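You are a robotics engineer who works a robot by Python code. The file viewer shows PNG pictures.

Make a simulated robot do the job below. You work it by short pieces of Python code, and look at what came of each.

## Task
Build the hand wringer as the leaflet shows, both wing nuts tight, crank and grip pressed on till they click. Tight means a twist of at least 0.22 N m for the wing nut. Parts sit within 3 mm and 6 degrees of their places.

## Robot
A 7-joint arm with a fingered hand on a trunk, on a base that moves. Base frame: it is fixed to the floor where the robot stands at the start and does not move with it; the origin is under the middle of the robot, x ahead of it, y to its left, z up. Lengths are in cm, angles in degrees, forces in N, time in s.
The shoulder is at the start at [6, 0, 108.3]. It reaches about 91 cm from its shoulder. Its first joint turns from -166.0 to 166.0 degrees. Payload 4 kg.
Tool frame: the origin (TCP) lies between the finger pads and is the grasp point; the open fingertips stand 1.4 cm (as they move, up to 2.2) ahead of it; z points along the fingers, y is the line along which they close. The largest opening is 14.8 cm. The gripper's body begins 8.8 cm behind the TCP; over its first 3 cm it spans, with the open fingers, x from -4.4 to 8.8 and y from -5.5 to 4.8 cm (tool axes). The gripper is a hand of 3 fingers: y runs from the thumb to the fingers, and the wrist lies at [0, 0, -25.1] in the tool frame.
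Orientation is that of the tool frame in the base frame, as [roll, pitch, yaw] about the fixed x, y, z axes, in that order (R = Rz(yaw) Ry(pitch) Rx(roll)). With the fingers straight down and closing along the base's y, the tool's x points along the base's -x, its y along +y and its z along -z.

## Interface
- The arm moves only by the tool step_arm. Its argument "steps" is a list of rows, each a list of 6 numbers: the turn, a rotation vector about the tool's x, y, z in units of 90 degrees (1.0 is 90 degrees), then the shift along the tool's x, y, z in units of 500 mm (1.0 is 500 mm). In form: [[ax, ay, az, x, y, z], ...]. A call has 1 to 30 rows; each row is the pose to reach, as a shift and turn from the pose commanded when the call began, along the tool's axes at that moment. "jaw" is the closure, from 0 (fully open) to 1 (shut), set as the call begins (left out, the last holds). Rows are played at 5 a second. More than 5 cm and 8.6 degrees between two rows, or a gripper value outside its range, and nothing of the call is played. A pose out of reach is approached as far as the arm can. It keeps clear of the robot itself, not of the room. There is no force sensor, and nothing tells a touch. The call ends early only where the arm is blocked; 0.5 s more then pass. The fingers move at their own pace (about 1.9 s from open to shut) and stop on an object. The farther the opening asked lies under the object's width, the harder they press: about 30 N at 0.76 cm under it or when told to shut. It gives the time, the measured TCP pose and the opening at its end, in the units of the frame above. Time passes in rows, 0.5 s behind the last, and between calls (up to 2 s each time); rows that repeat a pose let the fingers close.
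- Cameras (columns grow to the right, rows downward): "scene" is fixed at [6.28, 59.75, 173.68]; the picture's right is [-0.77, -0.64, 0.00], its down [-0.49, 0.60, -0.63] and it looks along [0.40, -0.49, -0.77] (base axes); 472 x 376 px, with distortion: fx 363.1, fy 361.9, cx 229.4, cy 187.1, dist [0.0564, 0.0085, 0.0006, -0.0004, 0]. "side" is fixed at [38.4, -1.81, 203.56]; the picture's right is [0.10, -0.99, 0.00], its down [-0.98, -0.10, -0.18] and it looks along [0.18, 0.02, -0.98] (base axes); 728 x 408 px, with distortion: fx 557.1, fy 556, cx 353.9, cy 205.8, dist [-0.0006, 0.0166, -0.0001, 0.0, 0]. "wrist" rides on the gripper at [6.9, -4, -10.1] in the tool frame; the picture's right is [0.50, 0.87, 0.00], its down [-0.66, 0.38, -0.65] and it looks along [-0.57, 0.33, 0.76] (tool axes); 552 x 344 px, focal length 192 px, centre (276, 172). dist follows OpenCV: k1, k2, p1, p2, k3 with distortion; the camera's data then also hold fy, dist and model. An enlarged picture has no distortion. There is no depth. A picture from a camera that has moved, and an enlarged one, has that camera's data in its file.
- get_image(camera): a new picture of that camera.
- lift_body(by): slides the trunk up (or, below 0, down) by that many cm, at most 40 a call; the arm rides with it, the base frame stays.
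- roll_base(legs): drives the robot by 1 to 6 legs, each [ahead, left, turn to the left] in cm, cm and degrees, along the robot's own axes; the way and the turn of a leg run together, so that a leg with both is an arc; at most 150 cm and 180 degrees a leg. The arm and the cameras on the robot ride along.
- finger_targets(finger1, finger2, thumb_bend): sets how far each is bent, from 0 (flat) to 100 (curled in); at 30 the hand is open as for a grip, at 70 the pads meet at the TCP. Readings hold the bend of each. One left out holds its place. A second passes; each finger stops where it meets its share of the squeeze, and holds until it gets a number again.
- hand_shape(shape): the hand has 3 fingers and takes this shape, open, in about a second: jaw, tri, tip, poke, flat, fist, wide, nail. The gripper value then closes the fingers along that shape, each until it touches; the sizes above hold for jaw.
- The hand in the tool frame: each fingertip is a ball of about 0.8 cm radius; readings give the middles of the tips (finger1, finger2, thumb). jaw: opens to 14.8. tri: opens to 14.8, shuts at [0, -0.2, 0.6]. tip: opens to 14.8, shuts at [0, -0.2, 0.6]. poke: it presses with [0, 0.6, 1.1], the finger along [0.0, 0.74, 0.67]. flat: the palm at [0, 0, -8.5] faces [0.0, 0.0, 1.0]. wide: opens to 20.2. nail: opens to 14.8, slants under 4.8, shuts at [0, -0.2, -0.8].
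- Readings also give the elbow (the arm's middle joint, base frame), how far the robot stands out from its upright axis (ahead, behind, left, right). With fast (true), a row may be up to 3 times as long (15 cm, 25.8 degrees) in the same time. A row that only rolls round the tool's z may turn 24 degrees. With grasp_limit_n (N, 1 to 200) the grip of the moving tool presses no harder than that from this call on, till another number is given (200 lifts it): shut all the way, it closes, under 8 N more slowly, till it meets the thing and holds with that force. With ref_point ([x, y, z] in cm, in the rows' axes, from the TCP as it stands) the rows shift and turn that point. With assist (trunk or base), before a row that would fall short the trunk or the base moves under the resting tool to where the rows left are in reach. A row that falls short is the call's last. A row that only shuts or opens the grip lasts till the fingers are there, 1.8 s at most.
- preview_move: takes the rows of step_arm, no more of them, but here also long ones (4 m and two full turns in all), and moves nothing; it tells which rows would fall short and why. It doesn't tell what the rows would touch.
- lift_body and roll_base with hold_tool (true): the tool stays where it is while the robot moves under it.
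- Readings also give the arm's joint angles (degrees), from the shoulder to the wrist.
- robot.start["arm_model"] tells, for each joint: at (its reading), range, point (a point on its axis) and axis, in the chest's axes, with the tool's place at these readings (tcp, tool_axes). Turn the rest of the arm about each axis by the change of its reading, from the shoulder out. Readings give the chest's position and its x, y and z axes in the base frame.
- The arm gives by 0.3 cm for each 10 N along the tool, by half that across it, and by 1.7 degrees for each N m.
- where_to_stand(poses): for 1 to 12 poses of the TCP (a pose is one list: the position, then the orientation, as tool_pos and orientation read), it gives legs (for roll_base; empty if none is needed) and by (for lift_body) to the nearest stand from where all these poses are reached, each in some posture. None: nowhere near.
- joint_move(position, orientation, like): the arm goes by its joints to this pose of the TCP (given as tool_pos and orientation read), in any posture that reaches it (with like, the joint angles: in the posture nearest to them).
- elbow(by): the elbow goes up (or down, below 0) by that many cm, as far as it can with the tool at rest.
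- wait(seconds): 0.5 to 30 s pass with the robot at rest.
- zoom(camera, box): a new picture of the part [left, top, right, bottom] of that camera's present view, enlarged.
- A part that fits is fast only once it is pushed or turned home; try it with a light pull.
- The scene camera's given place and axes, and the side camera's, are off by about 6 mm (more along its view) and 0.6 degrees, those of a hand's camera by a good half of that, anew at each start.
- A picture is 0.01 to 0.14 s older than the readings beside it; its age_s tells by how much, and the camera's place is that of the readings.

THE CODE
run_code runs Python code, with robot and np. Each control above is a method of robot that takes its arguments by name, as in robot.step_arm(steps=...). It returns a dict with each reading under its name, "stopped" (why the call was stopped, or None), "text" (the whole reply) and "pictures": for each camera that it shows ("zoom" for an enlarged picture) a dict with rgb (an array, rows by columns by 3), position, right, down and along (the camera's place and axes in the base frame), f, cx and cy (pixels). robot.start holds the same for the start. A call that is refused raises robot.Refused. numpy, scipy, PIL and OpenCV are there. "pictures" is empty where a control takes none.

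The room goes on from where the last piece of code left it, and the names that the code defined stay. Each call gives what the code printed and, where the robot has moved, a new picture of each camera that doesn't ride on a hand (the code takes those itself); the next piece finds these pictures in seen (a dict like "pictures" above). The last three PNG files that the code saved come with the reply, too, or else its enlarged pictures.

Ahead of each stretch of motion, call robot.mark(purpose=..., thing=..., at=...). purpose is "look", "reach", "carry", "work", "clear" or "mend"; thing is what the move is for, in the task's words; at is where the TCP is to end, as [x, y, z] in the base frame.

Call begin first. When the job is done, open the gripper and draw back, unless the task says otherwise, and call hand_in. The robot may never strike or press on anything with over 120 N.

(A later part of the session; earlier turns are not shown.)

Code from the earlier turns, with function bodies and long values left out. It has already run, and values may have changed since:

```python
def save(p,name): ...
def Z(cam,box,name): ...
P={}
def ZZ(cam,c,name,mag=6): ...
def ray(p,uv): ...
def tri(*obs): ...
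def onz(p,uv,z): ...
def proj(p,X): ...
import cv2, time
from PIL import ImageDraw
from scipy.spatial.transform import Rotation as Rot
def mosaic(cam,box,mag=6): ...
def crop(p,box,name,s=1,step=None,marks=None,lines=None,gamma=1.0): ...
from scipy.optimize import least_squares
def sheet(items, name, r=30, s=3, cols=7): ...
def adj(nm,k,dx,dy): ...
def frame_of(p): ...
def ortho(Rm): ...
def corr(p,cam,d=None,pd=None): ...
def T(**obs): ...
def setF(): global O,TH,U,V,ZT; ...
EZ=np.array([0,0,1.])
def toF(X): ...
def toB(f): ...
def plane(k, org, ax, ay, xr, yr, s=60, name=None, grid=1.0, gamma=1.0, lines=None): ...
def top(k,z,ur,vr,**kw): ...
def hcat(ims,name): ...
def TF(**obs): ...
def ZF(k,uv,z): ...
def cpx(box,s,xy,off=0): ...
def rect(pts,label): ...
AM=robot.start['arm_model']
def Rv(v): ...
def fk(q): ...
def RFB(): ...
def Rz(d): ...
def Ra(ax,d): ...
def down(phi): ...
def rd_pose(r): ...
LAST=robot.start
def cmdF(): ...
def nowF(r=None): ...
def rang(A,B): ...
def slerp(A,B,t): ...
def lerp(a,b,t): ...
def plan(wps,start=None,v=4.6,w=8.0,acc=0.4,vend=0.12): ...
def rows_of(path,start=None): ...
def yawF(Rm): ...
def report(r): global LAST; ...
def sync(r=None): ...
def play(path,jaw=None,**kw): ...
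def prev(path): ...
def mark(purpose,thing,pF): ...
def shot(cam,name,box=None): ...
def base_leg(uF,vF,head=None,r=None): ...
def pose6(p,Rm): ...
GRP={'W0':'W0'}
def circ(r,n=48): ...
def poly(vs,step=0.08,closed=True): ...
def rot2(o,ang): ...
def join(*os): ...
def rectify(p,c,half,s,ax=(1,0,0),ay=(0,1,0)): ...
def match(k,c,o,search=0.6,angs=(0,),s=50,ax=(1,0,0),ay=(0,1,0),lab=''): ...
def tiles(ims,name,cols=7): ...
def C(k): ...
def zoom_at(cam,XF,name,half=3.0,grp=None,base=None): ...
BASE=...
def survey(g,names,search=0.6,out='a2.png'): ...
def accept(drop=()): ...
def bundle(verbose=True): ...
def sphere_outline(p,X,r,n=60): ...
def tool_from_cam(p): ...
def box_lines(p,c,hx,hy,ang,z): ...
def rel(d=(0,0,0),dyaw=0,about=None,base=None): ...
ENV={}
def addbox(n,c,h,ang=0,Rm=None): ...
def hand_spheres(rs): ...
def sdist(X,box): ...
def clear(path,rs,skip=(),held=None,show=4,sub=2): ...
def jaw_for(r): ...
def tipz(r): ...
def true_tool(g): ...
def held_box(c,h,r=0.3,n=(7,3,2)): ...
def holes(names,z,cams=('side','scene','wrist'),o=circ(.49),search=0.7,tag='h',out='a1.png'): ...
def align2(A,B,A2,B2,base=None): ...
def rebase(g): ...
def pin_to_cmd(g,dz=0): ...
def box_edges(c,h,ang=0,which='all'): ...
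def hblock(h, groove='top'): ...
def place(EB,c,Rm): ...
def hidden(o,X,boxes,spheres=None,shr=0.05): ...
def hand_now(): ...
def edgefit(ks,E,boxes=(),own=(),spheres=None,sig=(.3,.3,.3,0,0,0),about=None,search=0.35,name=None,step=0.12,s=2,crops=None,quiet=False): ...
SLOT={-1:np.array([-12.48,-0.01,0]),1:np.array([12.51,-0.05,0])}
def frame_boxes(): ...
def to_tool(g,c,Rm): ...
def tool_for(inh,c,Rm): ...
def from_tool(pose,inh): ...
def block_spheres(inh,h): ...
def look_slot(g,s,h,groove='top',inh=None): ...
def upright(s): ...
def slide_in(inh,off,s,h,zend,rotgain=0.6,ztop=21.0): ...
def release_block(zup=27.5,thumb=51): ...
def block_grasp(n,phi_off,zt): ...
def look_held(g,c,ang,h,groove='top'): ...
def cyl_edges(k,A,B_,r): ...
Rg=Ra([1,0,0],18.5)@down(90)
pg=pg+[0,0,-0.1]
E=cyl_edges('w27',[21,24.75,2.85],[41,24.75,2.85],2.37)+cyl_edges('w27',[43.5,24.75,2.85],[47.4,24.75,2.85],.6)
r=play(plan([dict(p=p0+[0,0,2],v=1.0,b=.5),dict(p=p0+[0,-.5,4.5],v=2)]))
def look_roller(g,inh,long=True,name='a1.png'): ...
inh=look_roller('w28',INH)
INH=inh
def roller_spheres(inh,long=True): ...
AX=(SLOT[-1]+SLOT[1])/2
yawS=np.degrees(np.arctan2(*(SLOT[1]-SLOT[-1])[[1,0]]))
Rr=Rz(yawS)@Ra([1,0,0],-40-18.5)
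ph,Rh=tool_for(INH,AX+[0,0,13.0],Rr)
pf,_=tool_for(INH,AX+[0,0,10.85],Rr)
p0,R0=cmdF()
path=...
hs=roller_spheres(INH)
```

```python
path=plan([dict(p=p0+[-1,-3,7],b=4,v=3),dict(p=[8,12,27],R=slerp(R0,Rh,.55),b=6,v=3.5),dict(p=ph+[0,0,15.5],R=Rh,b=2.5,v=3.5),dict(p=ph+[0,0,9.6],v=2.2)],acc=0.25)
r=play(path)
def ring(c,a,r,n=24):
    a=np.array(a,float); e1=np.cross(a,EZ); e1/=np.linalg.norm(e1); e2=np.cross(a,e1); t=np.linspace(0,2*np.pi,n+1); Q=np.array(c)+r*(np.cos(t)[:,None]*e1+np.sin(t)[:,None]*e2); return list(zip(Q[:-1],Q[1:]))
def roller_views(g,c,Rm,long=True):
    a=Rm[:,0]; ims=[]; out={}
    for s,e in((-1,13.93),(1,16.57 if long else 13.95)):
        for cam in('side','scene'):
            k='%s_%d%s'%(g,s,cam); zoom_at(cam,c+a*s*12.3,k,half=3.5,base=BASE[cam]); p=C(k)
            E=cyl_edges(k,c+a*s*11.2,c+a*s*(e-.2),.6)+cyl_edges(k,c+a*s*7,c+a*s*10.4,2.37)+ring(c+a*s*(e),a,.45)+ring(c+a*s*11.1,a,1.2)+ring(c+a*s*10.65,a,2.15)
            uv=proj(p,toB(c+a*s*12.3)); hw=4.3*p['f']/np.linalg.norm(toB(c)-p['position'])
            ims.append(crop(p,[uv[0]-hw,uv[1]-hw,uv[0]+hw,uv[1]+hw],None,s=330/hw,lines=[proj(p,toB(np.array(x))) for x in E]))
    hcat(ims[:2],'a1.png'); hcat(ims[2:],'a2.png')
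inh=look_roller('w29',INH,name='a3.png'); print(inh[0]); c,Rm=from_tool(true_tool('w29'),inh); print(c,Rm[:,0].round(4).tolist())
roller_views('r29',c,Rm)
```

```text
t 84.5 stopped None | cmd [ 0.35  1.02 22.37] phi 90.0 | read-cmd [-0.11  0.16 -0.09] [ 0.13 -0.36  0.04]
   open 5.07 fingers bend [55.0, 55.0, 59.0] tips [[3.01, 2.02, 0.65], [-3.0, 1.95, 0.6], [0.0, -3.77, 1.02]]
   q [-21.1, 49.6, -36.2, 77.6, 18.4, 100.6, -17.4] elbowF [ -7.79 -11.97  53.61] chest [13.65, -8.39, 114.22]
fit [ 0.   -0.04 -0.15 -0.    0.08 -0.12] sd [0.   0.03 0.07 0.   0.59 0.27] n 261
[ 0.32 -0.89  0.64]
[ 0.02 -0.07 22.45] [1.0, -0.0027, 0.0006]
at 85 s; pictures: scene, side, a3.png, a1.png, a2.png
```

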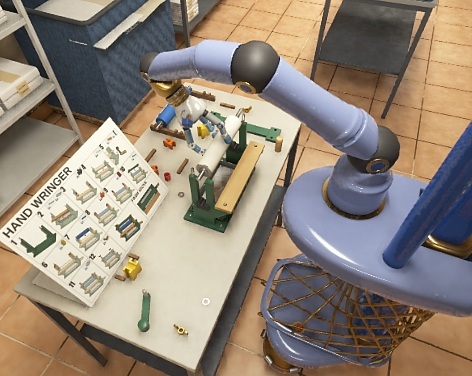

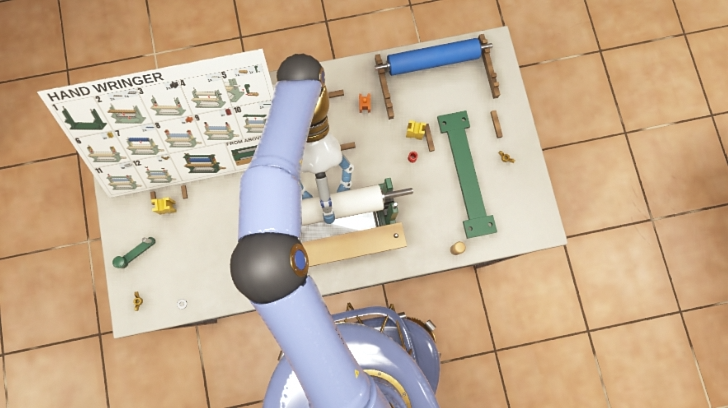

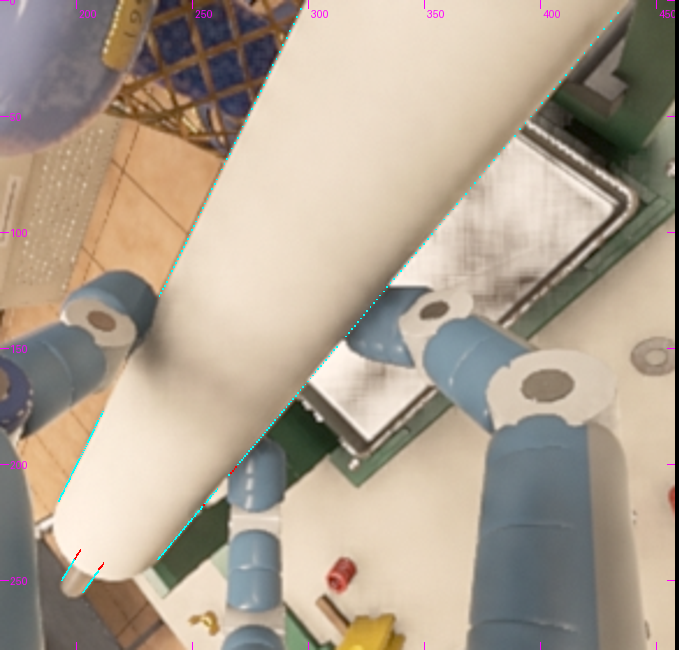

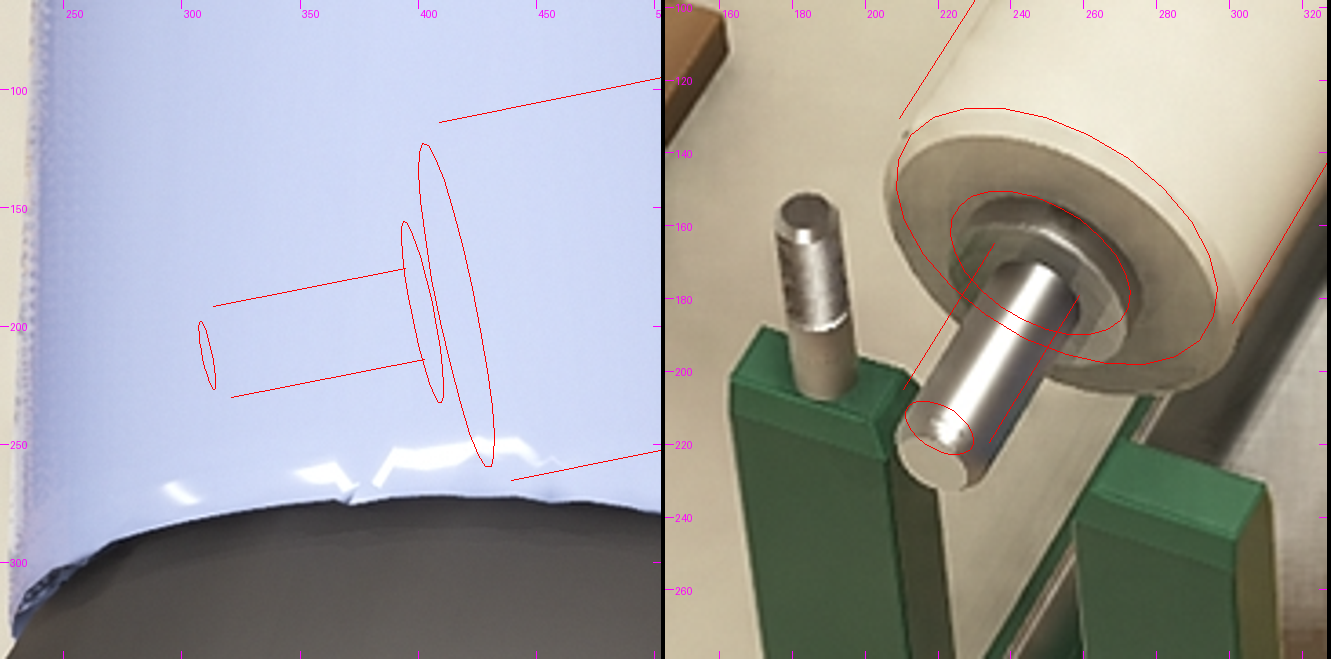

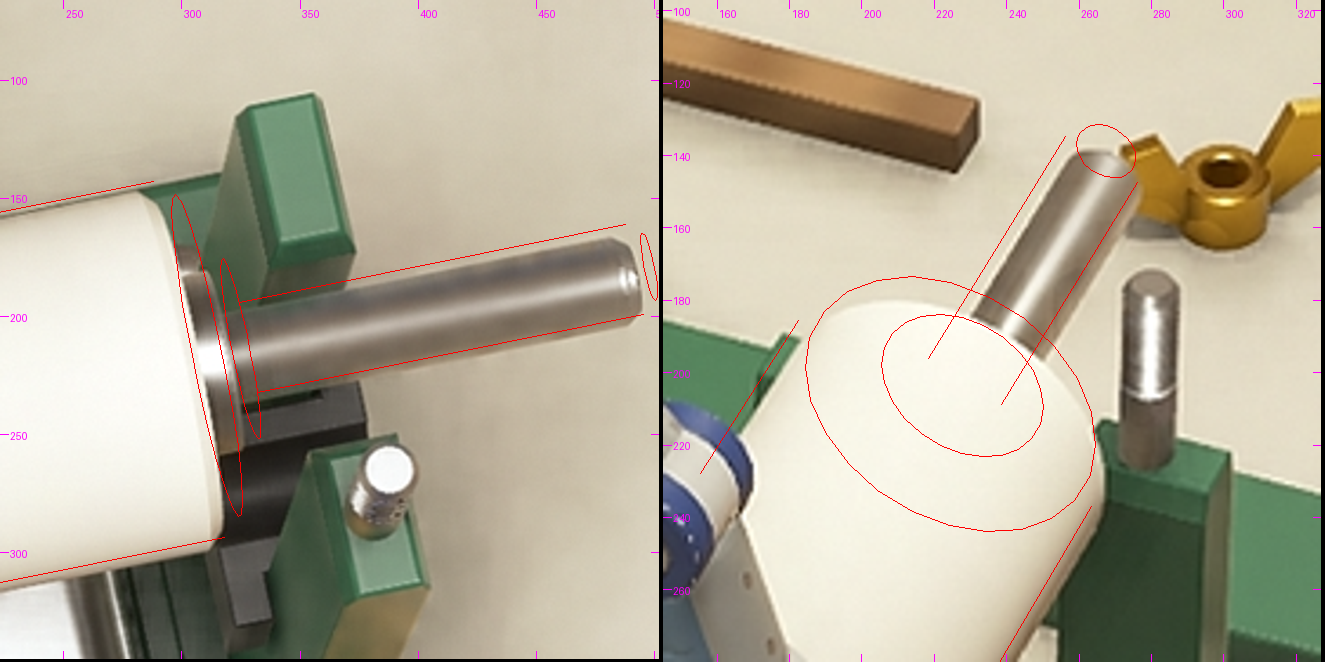

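```python
import inspect
def edgefit(ks,E,boxes=(),own=(),spheres=None,sig=(.3,.3,.3,0,0,0),about=None,search=0.35,name=None,step=0.12,quiet=False,gamma=0.75):
    def samp(E):
        Xs=[];Ts=[]
        for a,b in E:
            L_=np.linalg.norm(b-a); n=max(1,int(L_/step)); t=(np.arange(n)+.5)/n; Xs.append(a+t[:,None]*(b-a)); Ts.append(np.tile((b-a)/L_,(n,1)))
        return np.vstack(Xs),np.vstack(Ts)
    sig=np.maximum(np.array(sig,float),1e-4); data=[]
    for k in ks:
        X,Tn=samp(E[k] if isinstance(E,dict) else E)
        if about is None: about=X.mean(0)
        p=C(k); o=toF(p['position']); uv=proj(p,toB(X)); Hh,Ww=p['rgb'].shape[:2]
        ok=(uv[:,0]>3)&(uv[:,0]<Ww-3)&(uv[:,1]>3)&(uv[:,1]<Hh-3)&((toB(X)-p['position'])@p['along']>1)&~hidden(o,X,list(boxes)+list(own),spheres)
        if not ok.any(): continue
        x0=int(max(0,uv[ok,0].min()-60)); y0=int(max(0,uv[ok,1].min()-60)); img=np.asarray(p['rgb'])[y0:int(uv[ok,1].max()+60),x0:int(uv[ok,0].max()+60)]
        data.append((k,p,X[ok],Tn[ok],cv2.GaussianBlur(np.sqrt(np.maximum(img.astype(np.float32),1)),(0,0),0.8),np.array([x0,y0])))
    about=np.array(about,float)
    def tf(x,Y): return about+(Y-about)@Rv(np.radians(x[3:])).T+x[:3]
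    x=np.zeros(6)
    for it,rad in enumerate(search*np.array([1,.85,.7,.5,.35,.25,.2,.15])):
        rad=max(rad,0.035); J=[];rr=[];ww=[];found={}
        for k,p,X,Tn,img,off in data:
            Y=tf(x,X); uv=proj(p,toB(Y)); t=proj(p,toB(Y+Tn*.01))-uv; t/=np.linalg.norm(t,axis=1)[:,None]+1e-12; n=np.c_[-t[:,1],t[:,0]]
            ppc=p['f']/((toB(Y)-p['position'])@p['along']); g=np.linspace(-2,2,41); offs=g[None]*np.maximum(rad*ppc,1.2)[:,None]; G=0
            for dt in(-1.5,0,1.5):
                q=uv[:,None]+offs[...,None]*n[:,None]+dt*t[:,None]-off-0.5
                f=lambda d:cv2.remap(img,(q[...,0]+d*n[:,None,0]).astype(np.float32),(q[...,1]+d*n[:,None,1]).astype(np.float32),cv2.INTER_LINEAR,borderMode=cv2.BORDER_REPLICATE)
                G=G+f(.7)-f(-.7)
            G=np.linalg.norm(G,axis=2)/3; pk=(G>=np.roll(G,1,1))&(G>=np.roll(G,-1,1)); pk[:,[0,-1]]=False
            Sx=np.sqrt(G)*pk*np.exp(-g**2/2); j=Sx.argmax(1); i=np.arange(len(j)); d=offs[i,j]; w=np.clip(G[i,j]/0.5,0,1)*(Sx[i,j]>0)/(1+(d/np.maximum(rad*ppc,1.2))**2*2)
            Jk=np.array([((proj(p,toB(tf(x+np.eye(6)[m]*1e-3,X)))-uv)*n).sum(1)/1e-3 for m in range(6)]).T
            sg=np.hypot(1.0,0.04*ppc)*3; J.append(Jk/sg[:,None]); rr.append(d/sg); ww.append(w); found[k]=w
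        J=np.vstack(J);rr=np.concatenate(rr);ww=np.concatenate(ww); A=(J*ww[:,None]).T@J+np.diag(1/sig**2); x=x+np.linalg.solve(A,(J*ww[:,None]).T@rr-x/sig**2)
    sd=np.sqrt(np.diag(np.linalg.inv(A)))
    if not quiet: print('fit',x,'sd',sd,'n',int(ww.sum()))
    if name:
        ims=[]
        for k,p,X,Tn,img,off in data:
            uv=proj(p,toB(tf(x,X))); Hh,Ww=p['rgb'].shape[:2]; b=[int(v) for v in [max(0,uv[:,0].min()-25),max(0,uv[:,1].min()-25),min(Ww,uv[:,0].max()+25),min(Hh,uv[:,1].max()+25)]]
            sc=min(1400/len(data)/(b[2]-b[0]),520/(b[3]-b[1]),4); im=crop(p,b,None,s=sc,gamma=gamma); dr=ImageDraw.Draw(im)
            for q,w in zip(uv,found[k]): Xp,Yp=(q[0]-b[0])*sc-.5,(q[1]-b[1])*sc-.5; dr.rectangle([Xp-.4,Yp-.4,Xp+.4,Yp+.4],fill=(0,255,255) if w>.3 else (255,0,0))
            ims.append(im)
        hcat(ims,name)
    return x
def facing(k,E,c,a):
    o=toF(C(k)['position']); out=[]
    for p_,q_ in E:
        m=(p_+q_)/2; n=m-c; n-=a*(n@a)
        if n@(o-m)>0: out.append((p_,q_))
    return out
def roller_fit(g,c,Rm,long=True,views=((-1,'scene'),(1,'side'),(1,'scene')),take=True,search=.2,name='a1.png'):
    for rep in range(2):
        a=Rm[:,0]; E={}
        for s,cam in views:
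            e=16.57 if(long and s>0) else 13.94; k='%s_%d%s'%(g,s,cam)
            if take and rep==0: zoom_at(cam,c+a*s*12.3,k,half=3.5,base=BASE[cam])
            o=toF(C(k)['position']); front=(o-c-a*s*11)@(a*s)>0
            Ek=cyl_edges(k,c+a*s*7.5,c+a*s*10.3,2.37)+cyl_edges(k,c+a*s*(11.2 if front or cam=='side' else 13.5),c+a*s*(e-.3),.6)
            if front: Ek+=ring(c+a*s*e,a,.45)+ring(c+a*s*10.65,a,2.2)
            else: Ek+=facing(k,ring(c+a*s*10.4,a,2.37),c,a)+facing(k,ring(c+a*s*(e-.1),a,.52),c,a)
            E[k]=Ek
        x=edgefit(list(E),E,boxes=frame_boxes(),sig=(.4,.4,.4,0,1.5,1.5),about=c,search=search if rep==0 else .08,name=name if rep else None,quiet=not rep)
        c=c+x[:3]; Rm=Rv(np.radians(x[3:]))@Rm
    print('roller centre',c,'ends',c-Rm[:,0]*12.5,c+Rm[:,0]*12.5); return c,Rm
c2,R2=roller_fit('r29',c+[-.2,-.08,-.25],Rm,take=False)
```

```text
fit [ 0.01  0.   -0.01 -0.   -0.02 -0.01] sd [0.03 0.02 0.04 0.   0.15 0.07] n 421
roller centre [-0.   -0.06 21.97] ends [-12.5    0.02  21.9 ] [12.5  -0.14 22.05]
at 85 s; pictures: a1.png
```

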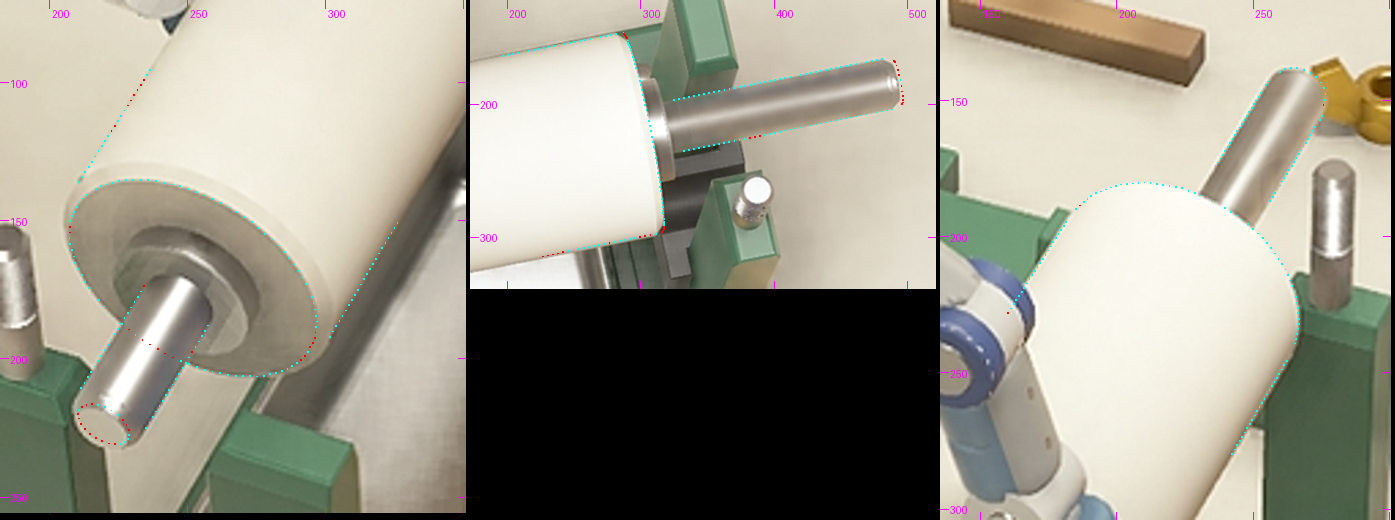

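```python
w=align2(c2-R2[:,0]*12.5,c2+R2[:,0]*12.5,SLOT[-1]+[0,0,21.3],SLOT[1]+[0,0,21.3]); w['v']=1; w['b']=.3
r=play(plan([w,dict(p=w['p']+[0,0,-8.65],v=2)]))
c3,R3=roller_fit('r30',AX+[0,0,12.65],Rz(yawS))
hcat([top('r30_1side',12.65,(9,18),(-4,4),s=90)],'a2.png');
```

```text
t 86.1 stopped None | cmd [ 0.36  1.06 13.04] phi 90.6 | read-cmd [ 0.09  0.13 -0.16] [ 0.04 -0.11 -0.24]
   open 5.04 fingers bend [55.0, 55.0, 59.0] tips [[3.01, 2.02, 0.65], [-3.0, 1.95, 0.6], [0.0, -3.77, 1.02]]
   q [-19.7, 58.5, -34.0, 78.9, 22.3, 91.3, -18.8] elbowF [-7.99 -8.85 49.08] chest [13.66, -8.39, 114.19]
fit [ 0.01  0.   -0.01 -0.   -0.03 -0.01] sd [0.03 0.02 0.05 0.   0.23 0.1 ] n 310
roller centre [ 0.2  -0.07 12.75] ends [-12.3    0.03  12.72] [12.7  -0.17 12.78]
at 86 s; pictures: scene, side, a1.png, a2.png
```

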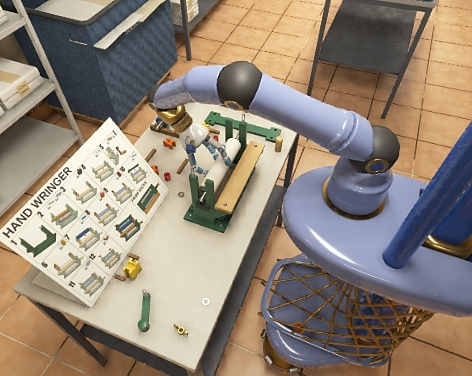

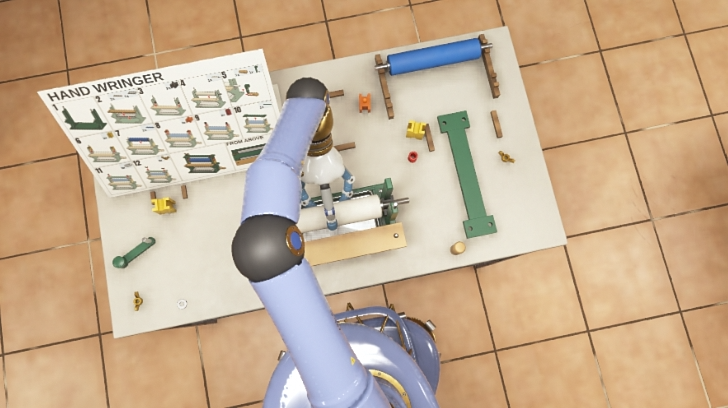

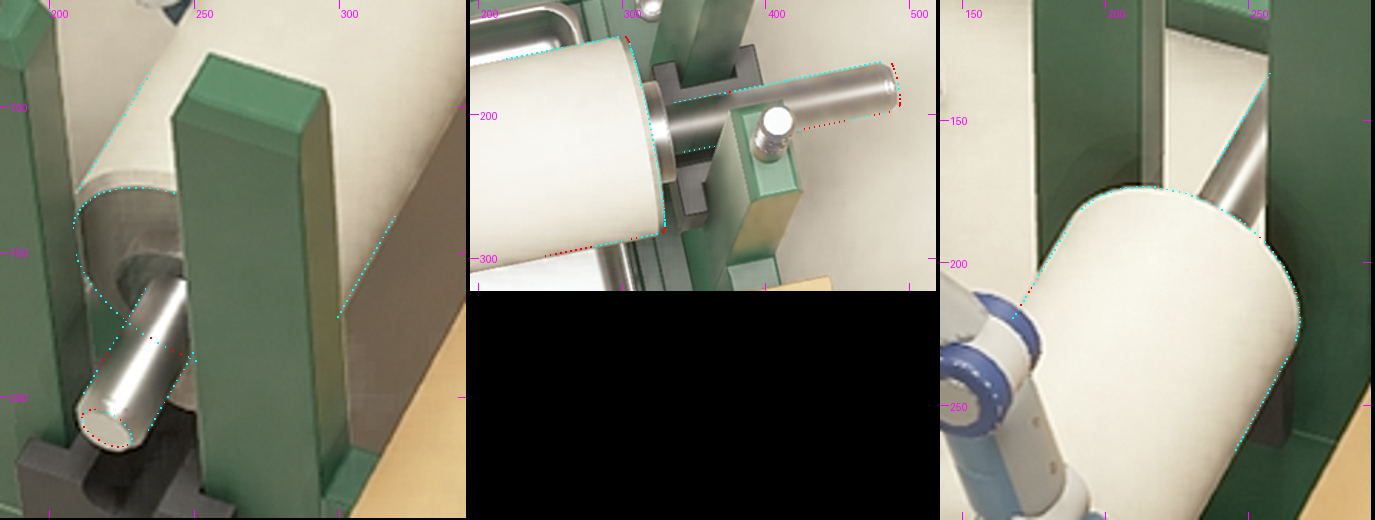

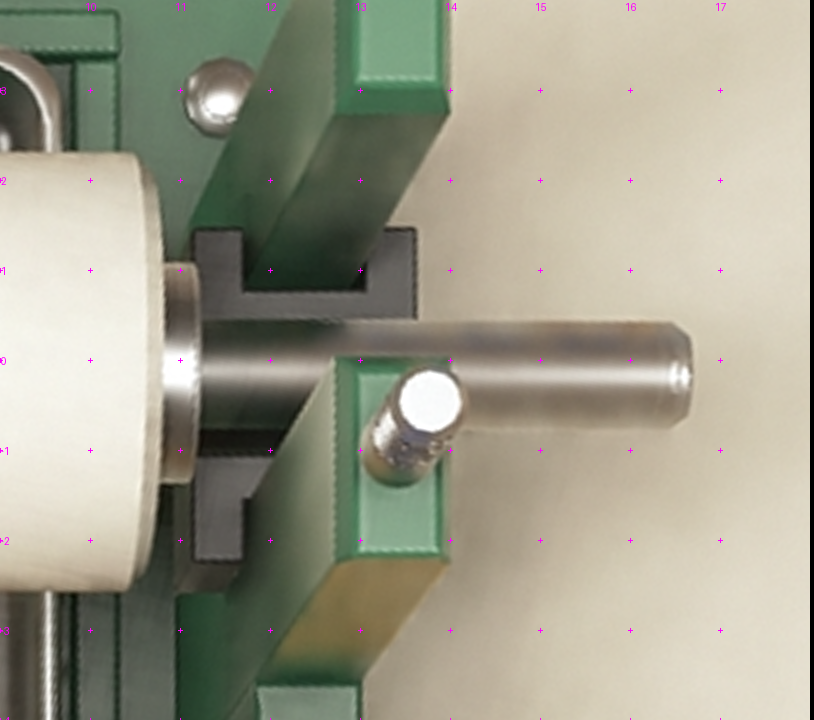

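```python
w=rel((-0.07,0.04,-0.3),0.25,about=[0,0,0]); w['v']=.4; w['b']=.1
r=play(plan([w,dict(p=w['p']+[0,0,-1.8],v=.55)]))
c3,R3=roller_fit('r31',AX+[0,0,10.85],Rz(yawS))
hcat([top('r31_1side',10.85,(9,18),(-4,4),s=90)],'a2.png');
```

```text
t 87.4 stopped None | cmd [ 0.29  1.1  10.94] phi 90.8 | read-cmd [0.1  0.2  0.21] [0.04 0.09 0.01]
   open 5.01 fingers bend [55.0, 55.0, 59.0] tips [[2.92, 1.92, 0.5], [-3.03, 1.89, 0.61], [0.11, -3.9, 0.99]]
   q [-19.2, 60.4, -33.0, 78.2, 22.7, 89.9, -19.0] elbowF [-8.17 -8.55 48.1 ] chest [13.8, -8.49, 114.22]
fit [-0.   -0.01  0.02 -0.    0.12  0.05] sd [0.03 0.02 0.06 0.   0.25 0.11] n 275
roller centre [ 0.02 -0.14 10.94] ends [-12.48  -0.13  10.96] [12.52 -0.15 10.93]
at 87 s; pictures: scene, side, a1.png, a2.png
```

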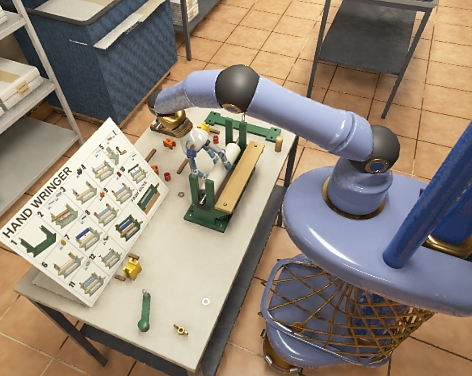

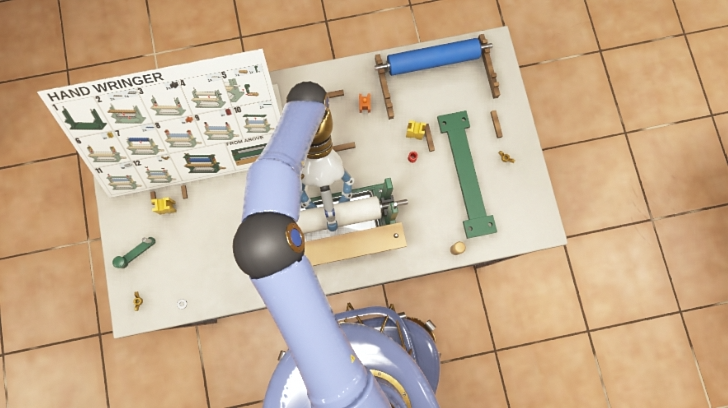

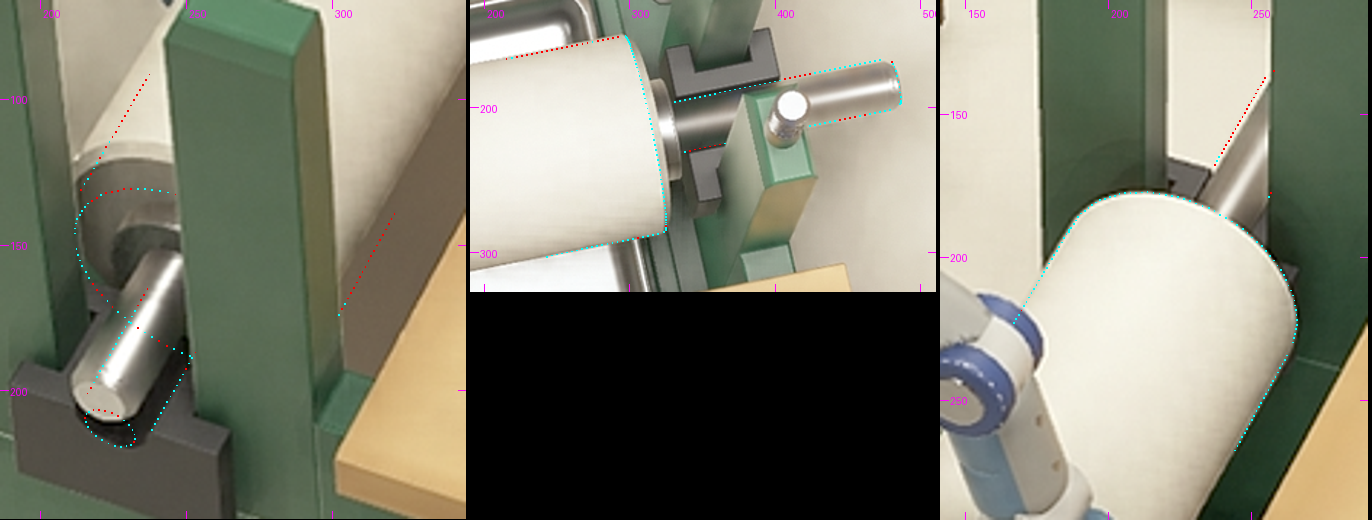

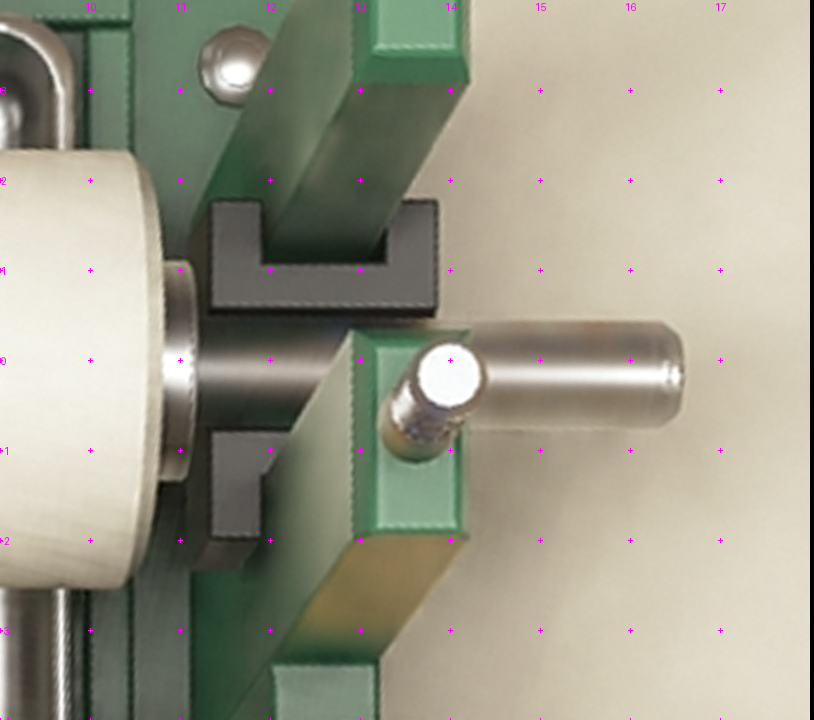

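```python
r=play(plan([dict(p=cmdF()[0]+[0.2,0,0.0],v=.15)]))
roller_views('r32',AX+[0.15,-.1,10.87],Rz(yawS))
hcat([top('r32_1side',10.85,(9,18),(-4,4),s=70)],'a2.png');
```

```text
t 88.0 stopped None | cmd [ 0.49  1.1  10.94] phi 90.8 | read-cmd [-0.06  0.22  0.17] [-0.06 -0.01 -0.09]
   open 5.0 fingers bend [55.0, 56.0, 58.0] tips [[3.05, 1.81, 0.47], [-2.85, 1.92, 0.63], [0.11, -3.9, 0.99]]
   q [-19.0, 60.6, -32.9, 78.1, 22.7, 90.0, -19.0] elbowF [-8.   -8.7  48.34] chest [13.8, -8.47, 114.2]
at 88 s; pictures: scene, side, a1.png, a2.png
```

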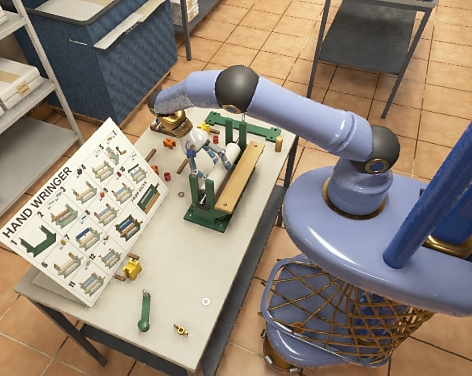

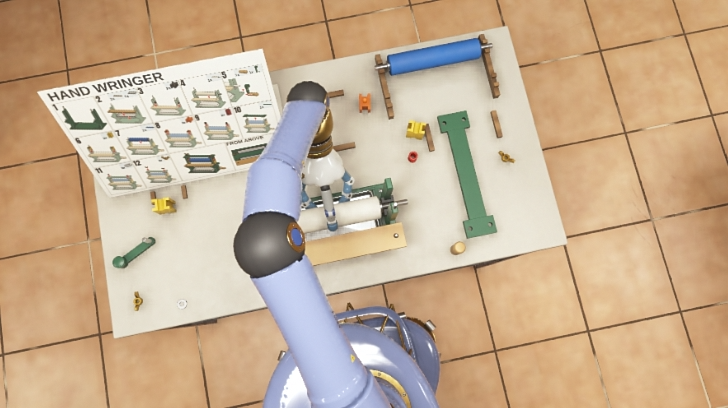

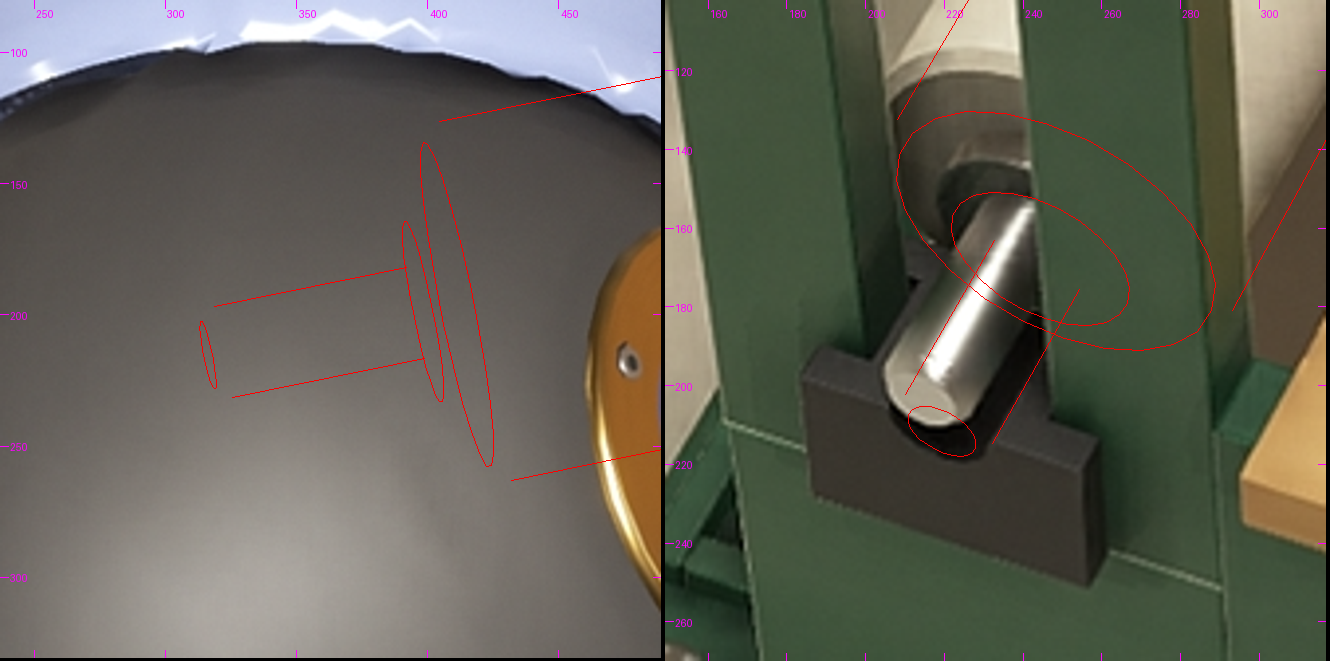

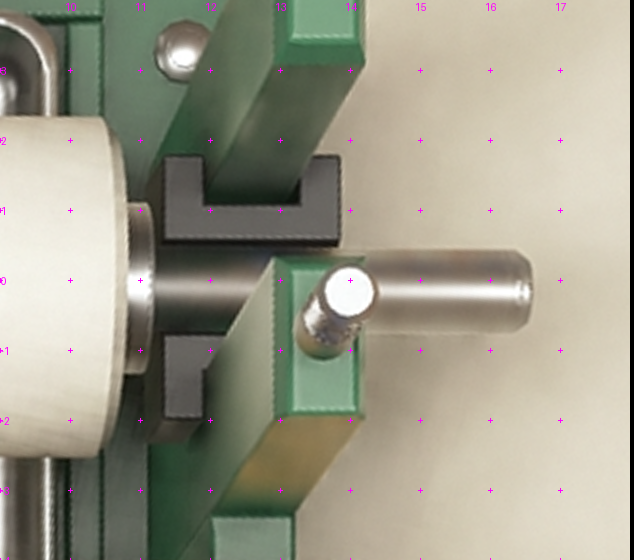

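```python
r=play(plan([dict(p=cmdF()[0]+[0.4,0,0.15],v=.2)]))
roller_views('r33',AX+[0.15,-.1,10.87],Rz(yawS))
hcat([top('r33_1side',10.85,(9,18),(-4,4),s=70),crop('r33_-1scene',[150,90,320,270],None,s=3.5,gamma=.7)],'a3.png');
```

```text
t 89.1 stopped None | cmd [ 0.89  1.1  11.09] phi 90.8 | read-cmd [-0.25  0.09 -0.07] [-0.06 -0.11 -0.19]
   open 5.18 fingers bend [53.0, 52.0, 60.0] tips [[3.16, 2.44, 0.68], [-3.3, 2.32, 0.63], [0.03, -3.43, 1.06]]
   q [-19.0, 60.4, -33.1, 78.6, 22.5, 89.5, -19.1] elbowF [-7.83 -8.84 48.3 ] chest [13.8, -8.44, 114.2]
at 89 s; pictures: scene, side, a1.png, a2.png, a3.png
```

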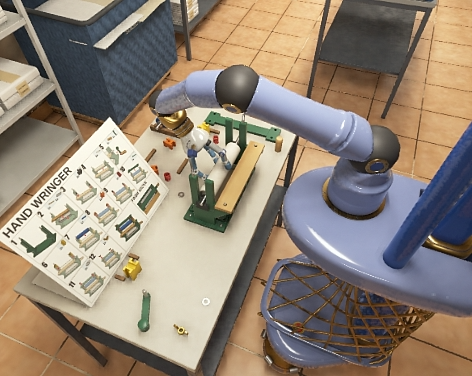

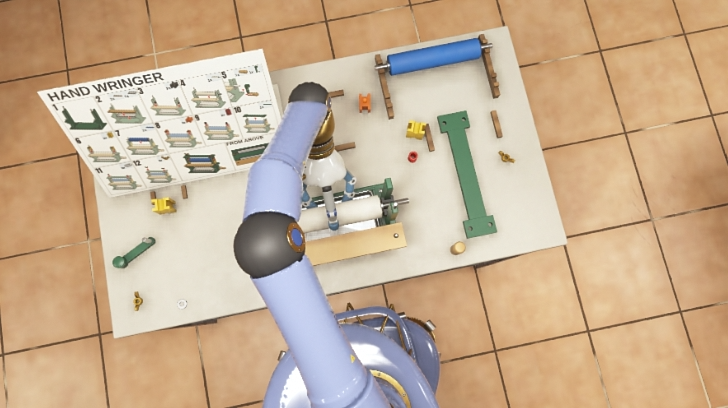

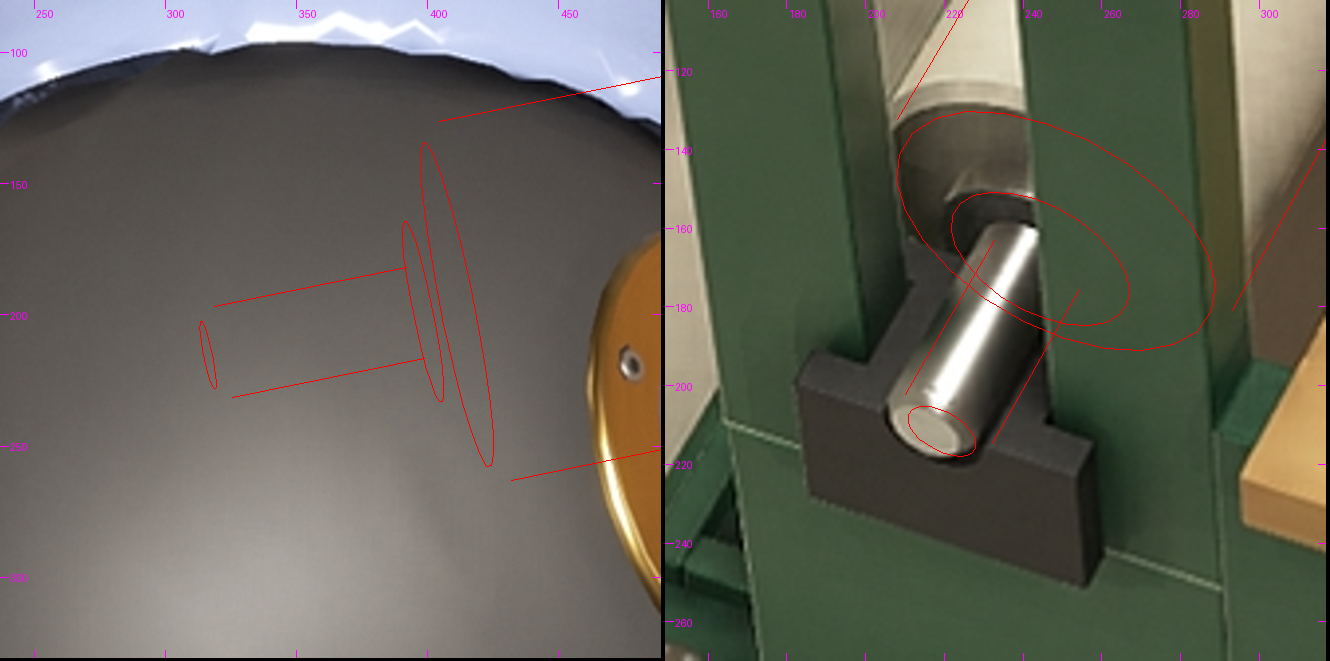

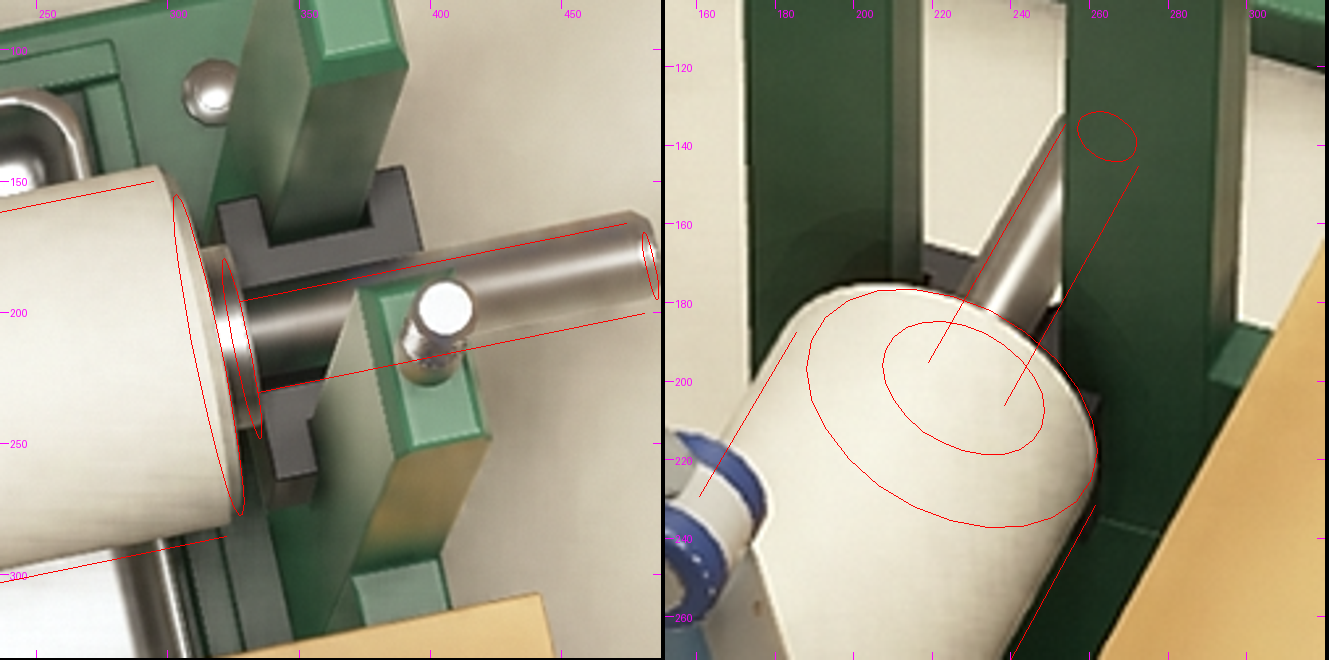

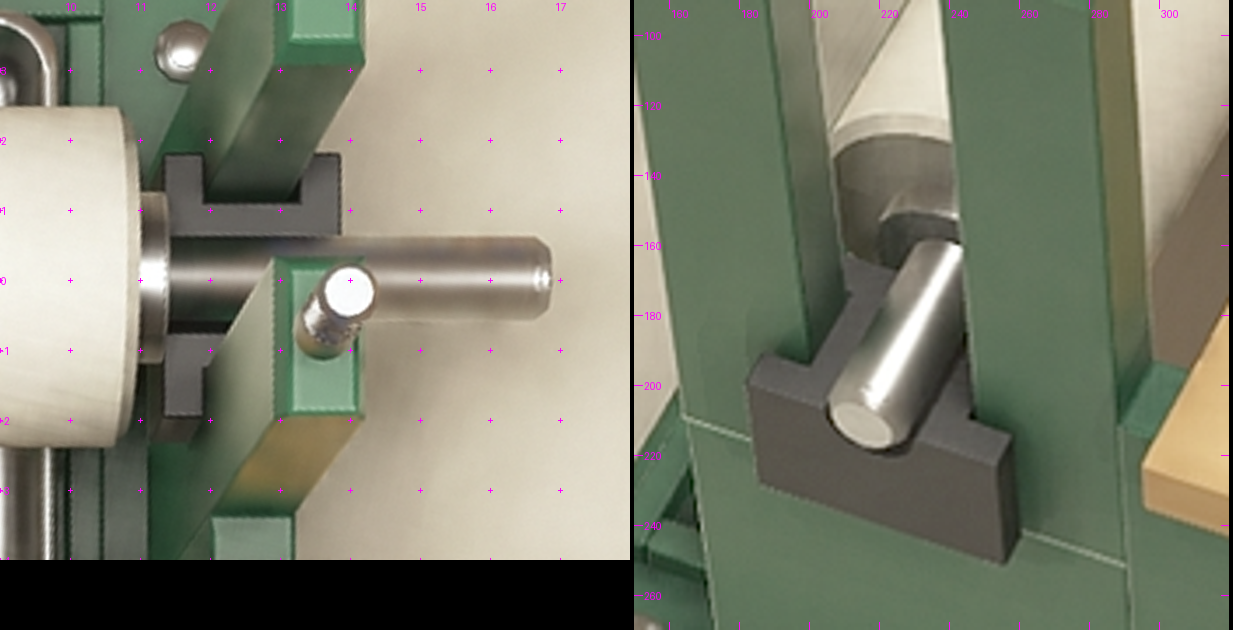

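```python
QLO=np.array([r_[0] for r_ in AM['range']]);QHI=np.array([r_[1] for r_ in AM['range']])
def chestF(u0=None,v0=None,z0=None,head=0):
    c=toF(LAST['chest position']); c=np.array([c[0] if u0 is None else u0,c[1] if v0 is None else v0,c[2] if z0 is None else z0]); return c,Rz(90+head)
def ik(p,Rm,q0,ch,it=60,wq=None):
    pc=ch[1].T@(np.array(p)-ch[0]); Rc=ch[1].T@Rm; q=np.array(q0,float)
    def f(q):
        t,R_,_=fk(q); return np.concatenate([t-pc,Rot.from_matrix(R_@Rc.T).as_rotvec()*30,(q-q0)*1e-3])
    s=least_squares(f,np.clip(q,QLO+.1,QHI-.1),bounds=(QLO,QHI),max_nfev=it); e=np.linalg.norm(s.fun[:6])
    return s.x,e,fk(s.x)[2]@ch[1].T+ch[0]
def crank_R(opt):
    z=np.array([-1.,0,0]); y=np.array([0,0,-1.]); Rm=np.array([np.cross(y,z),y,z]).T
    return Rm if opt=='A' else Rm@Rz(-120)
rng=np.random.default_rng(0)
for u0,z0 in[(0,34),(12,34),(12,22),(20,34)]:
    for opt in 'AC':
        sol=[]
        for i in range(14):
            q0=np.array([50,55,0,80,0,80,0])+rng.normal(size=7)*[20,15,60,10,90,10,100]
            q,e,pts=ik([18,0,10.9],crank_R(opt),np.clip(q0,QLO+1,QHI-1),chestF(u0,-43.5,z0))
            if e<.1: sol.append((min((q-QLO).min(),(QHI-q).min()),q.round(0),pts[3].round(0)))
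        sol.sort(key=lambda t:-t[0]); print(u0,z0,opt,len(sol),[(round(s[0]),s[1],s[2]) for s in sol[:2]])
print((crank_R('C')@[6.9,-4,0]),(crank_R('A')@[6.9,-4,0]), down(146.7).T@[np.cos(.466),np.sin(.466),0], crank_R('C').T@[0,0,-1])
```

```text
0 34 A 12 [(9, array([ 77., 104.,  69.,  56.,  -8., 106.,  64.]), array([ 31., -27.,  25.])), (8, array([ 67.,  91.,  39.,  56.,  18., 107.,  46.]), array([ 30., -22.,  31.]))]
0 34 C 11 [(9, array([ 74.,  98.,  57.,  56.,   2., 106., -63.]), array([ 31., -25.,  27.])), (9, array([ 77., 104.,  68.,  56.,  -7., 106., -57.]), array([ 31., -27.,  25.]))]
12 34 A 11 [(31, array([70., 87., 44., 84., 16., 84., 45.]), array([ 43., -24.,  33.])), (30, array([69., 85., 42., 84., 19., 85., 43.]), array([ 43., -23.,  34.]))]
12 34 C 10 [(29, array([ 72.,  89.,  47.,  84.,  13.,  83., -72.]), array([ 43., -25.,  32.])), (28, array([ 73.,  90.,  50.,  84.,  10.,  83., -70.]), array([ 43., -25.,  31.]))]
12 22 A 13 [(31, array([75., 73., 52., 95., 22., 84., 52.]), array([ 43., -26.,  30.])), (30, array([75., 72., 51., 95., 24., 85., 51.]), array([ 43., -26.,  30.]))]
12 22 C 9 [(33, array([ 79.,  78.,  59.,  95.,  16.,  82., -62.]), array([ 44., -28.,  27.])), (26, array([ 85.,  92.,  74.,  95.,  -1.,  80., -45.]), array([ 45., -31.,  20.]))]
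20 34 A 14 [(37, array([62., 81., 38., 96., 28., 74., 35.]), array([ 49., -20.,  36.])), (32, array([49., 74., 22., 96., 43., 83., 23.]), array([ 44., -15.,  40.]))]
20 34 C 9 [(37, array([ 61.,  81.,  36.,  96.,  30.,  75., -87.]), array([ 48., -19.,  37.])), (37, array([ 56.,  78.,  31.,  96.,  35.,  78., -91.]), array([ 47., -17.,  38.]))]
[ 0.   -6.91  3.98] [0.  6.9 4. ] [-0.87 -0.5   0.  ] [-0.87 -0.5   0.  ]
at 89 s; pictures: none, as the robot has not moved
```

```python
addbox('white',[0.2,-0.05,10.87],[10.7,2.0,2.0]); addbox('shaft',[15,-0.05,10.87],[1.8,.6,.6])
p0,R0=cmdF(); mark('clear','white roller',p0-R0[:,2]*6)
r=robot.finger_targets(finger1=44,finger2=44,thumb_bend=49.5); report(r)
pa=plan([dict(p=p0-R0[:,2]*5+[-.3,0,0],v=2)],vend=.3); clear(pa,[5.6,5.6,4.6])
gc=np.array([25.91,-11.17,0]); Rg=down(110); pg=gc+[0,0,4.8]
pb=plan([dict(p=[3,5,29],R=Ra([1,0,0],-15)@down(95),b=6),dict(p=[23,-9,28],R=Rg,b=6),dict(p=pg+[0,0,8],b=3),dict(p=pg+[0,0,3.4])],start=pa[-1])
clear(pb,3.4); clear(pb[:4],5.6); prev(pa+pb)
r=play(pa)
mark('reach','grip',pg)
pb=plan([dict(p=[3,5,29],R=Ra([1,0,0],-15)@down(95),b=6),dict(p=[23,-9,28],R=Rg,b=6),dict(p=pg+[0,0,8],b=3),dict(p=pg+[0,0,3.4])])
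r=play(pb,jaw=float(1-(2*3.4-1.6)/14.8))
c3,R3=roller_fit('r34',AX+[0.2,-.03,10.87],Rz(yawS),views=((-1,'scene'),(-1,'side'),(1,'scene')))
shot('wrist','w34'); GRP['w34']='w34'; pin_to_cmd('w34'); zoom_at('wrist',gc+[0,0,3.5],'w34z',half=4.5,grp='w34',base=P['w34'])
def grip_edges(k,b,a=EZ,top=True):
    b=np.array(b,float); a=np.array(a,float); E=cyl_edges(k,b+a*.2,b+a*3.3,1.17)
    return E
zoom_at('scene',gc+[0,0,3.5],'c34',half=4.5,base=BASE['scene'])
hcat([crop(k,[0,0,*P[k]['rgb'].shape[1::-1]],None,s=1.5,lines=[proj(C(k),toB(np.array(e))) for e in grip_edges(k,gc)]+[proj(C(k),toB(np.c_[circ(rr)[0]+gc[:2],np.full(48,zz)])) for rr,zz in((1.17,0),(1.05,5.85))]) for k in('w34z','c34')],'a2.png');
```

```text
t 90.5 stopped None | cmd [ 0.89  1.1  11.09] phi 90.8 | read-cmd [ 0.07  0.04 -0.  ] [-0.06 -0.11  0.01]
   open 7.54 fingers bend [44.0, 44.0, 49.0] tips [[4.89, 2.88, 0.59], [-4.9, 2.74, 0.55], [0.01, -4.7, 0.6]]
   q [-18.8, 60.5, -33.1, 78.5, 22.4, 89.5, -19.4] elbowF [-7.86 -8.65 48.05] chest [13.81, -8.48, 114.19]
clear: [('white', (0.9, 'th', 0)), ('board', (2.15, 'th', 0)), ('postBL', (4.63, 'cam', 0)), ('studL', (4.66, 'cam', 0))] | max wrist dist 58.5
clear: [('grip', (1.6, 'f2', 14)), ('studR', (2.9, 'f1', 6)), ('white', (2.95, 'f2', 0)), ('board', (5.43, 'f1', 14))] | max wrist dist 58.0
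clear: [('white', (3.54, 'f1', 0)), ('postBR', (5.46, 'f2', 2)), ('studL', (6.56, 'cam', 0)), ('board', (6.57, 'th', 0))] | max wrist dist 58.0
18 rows; every row is in reach
fingertips at the last pose, as now bent (base frame): [[52.5, -17.7, 87.9], [58.4, -25.5, 87.9], [49.5, -26.2, 87.9]]
t 91.7 stopped None | cmd [ 0.64  4.31 14.92] phi 90.8 | read-cmd [ 0.12 -0.07  0.15] [ 0.04 -0.31  0.01]
   open 7.53 fingers bend [44.0, 44.0, 49.0] tips [[4.89, 2.88, 0.59], [-4.9, 2.74, 0.55], [0.01, -4.7, 0.6]]
   q [-16.7, 60.9, -33.0, 68.2, 21.5, 98.3, -17.2] elbowF [-6.59 -8.03 47.72] chest [13.81, -8.48, 114.19]
t 95.7 stopped None | cmd [ 25.91 -11.17   8.2 ] phi 110.0 | read-cmd [0.05 0.14 0.  ] [ 0.23 -0.34 -0.04]
   open 5.21 jaw bend [56.0, 56.0, 56.0] tips [[2.94, 1.69, 0.6], [-2.86, 1.74, 0.46], [-0.01, -3.34, 0.57]]
   q [16.3, 35.2, -31.6, 123.7, 36.6, 30.1, -95.7] elbowF [  7.88 -17.78  59.66] chest [13.62, -8.54, 114.29]
fit [ 0.   -0.   -0.   -0.    0.01  0.01] sd [0.02 0.02 0.04 0.   0.23 0.1 ] n 250
roller centre [ 0.17 -0.14 10.81] ends [-12.33  -0.1   10.79] [12.67 -0.17 10.83]
at 96 s; pictures: scene, side, a1.png, a2.png
```

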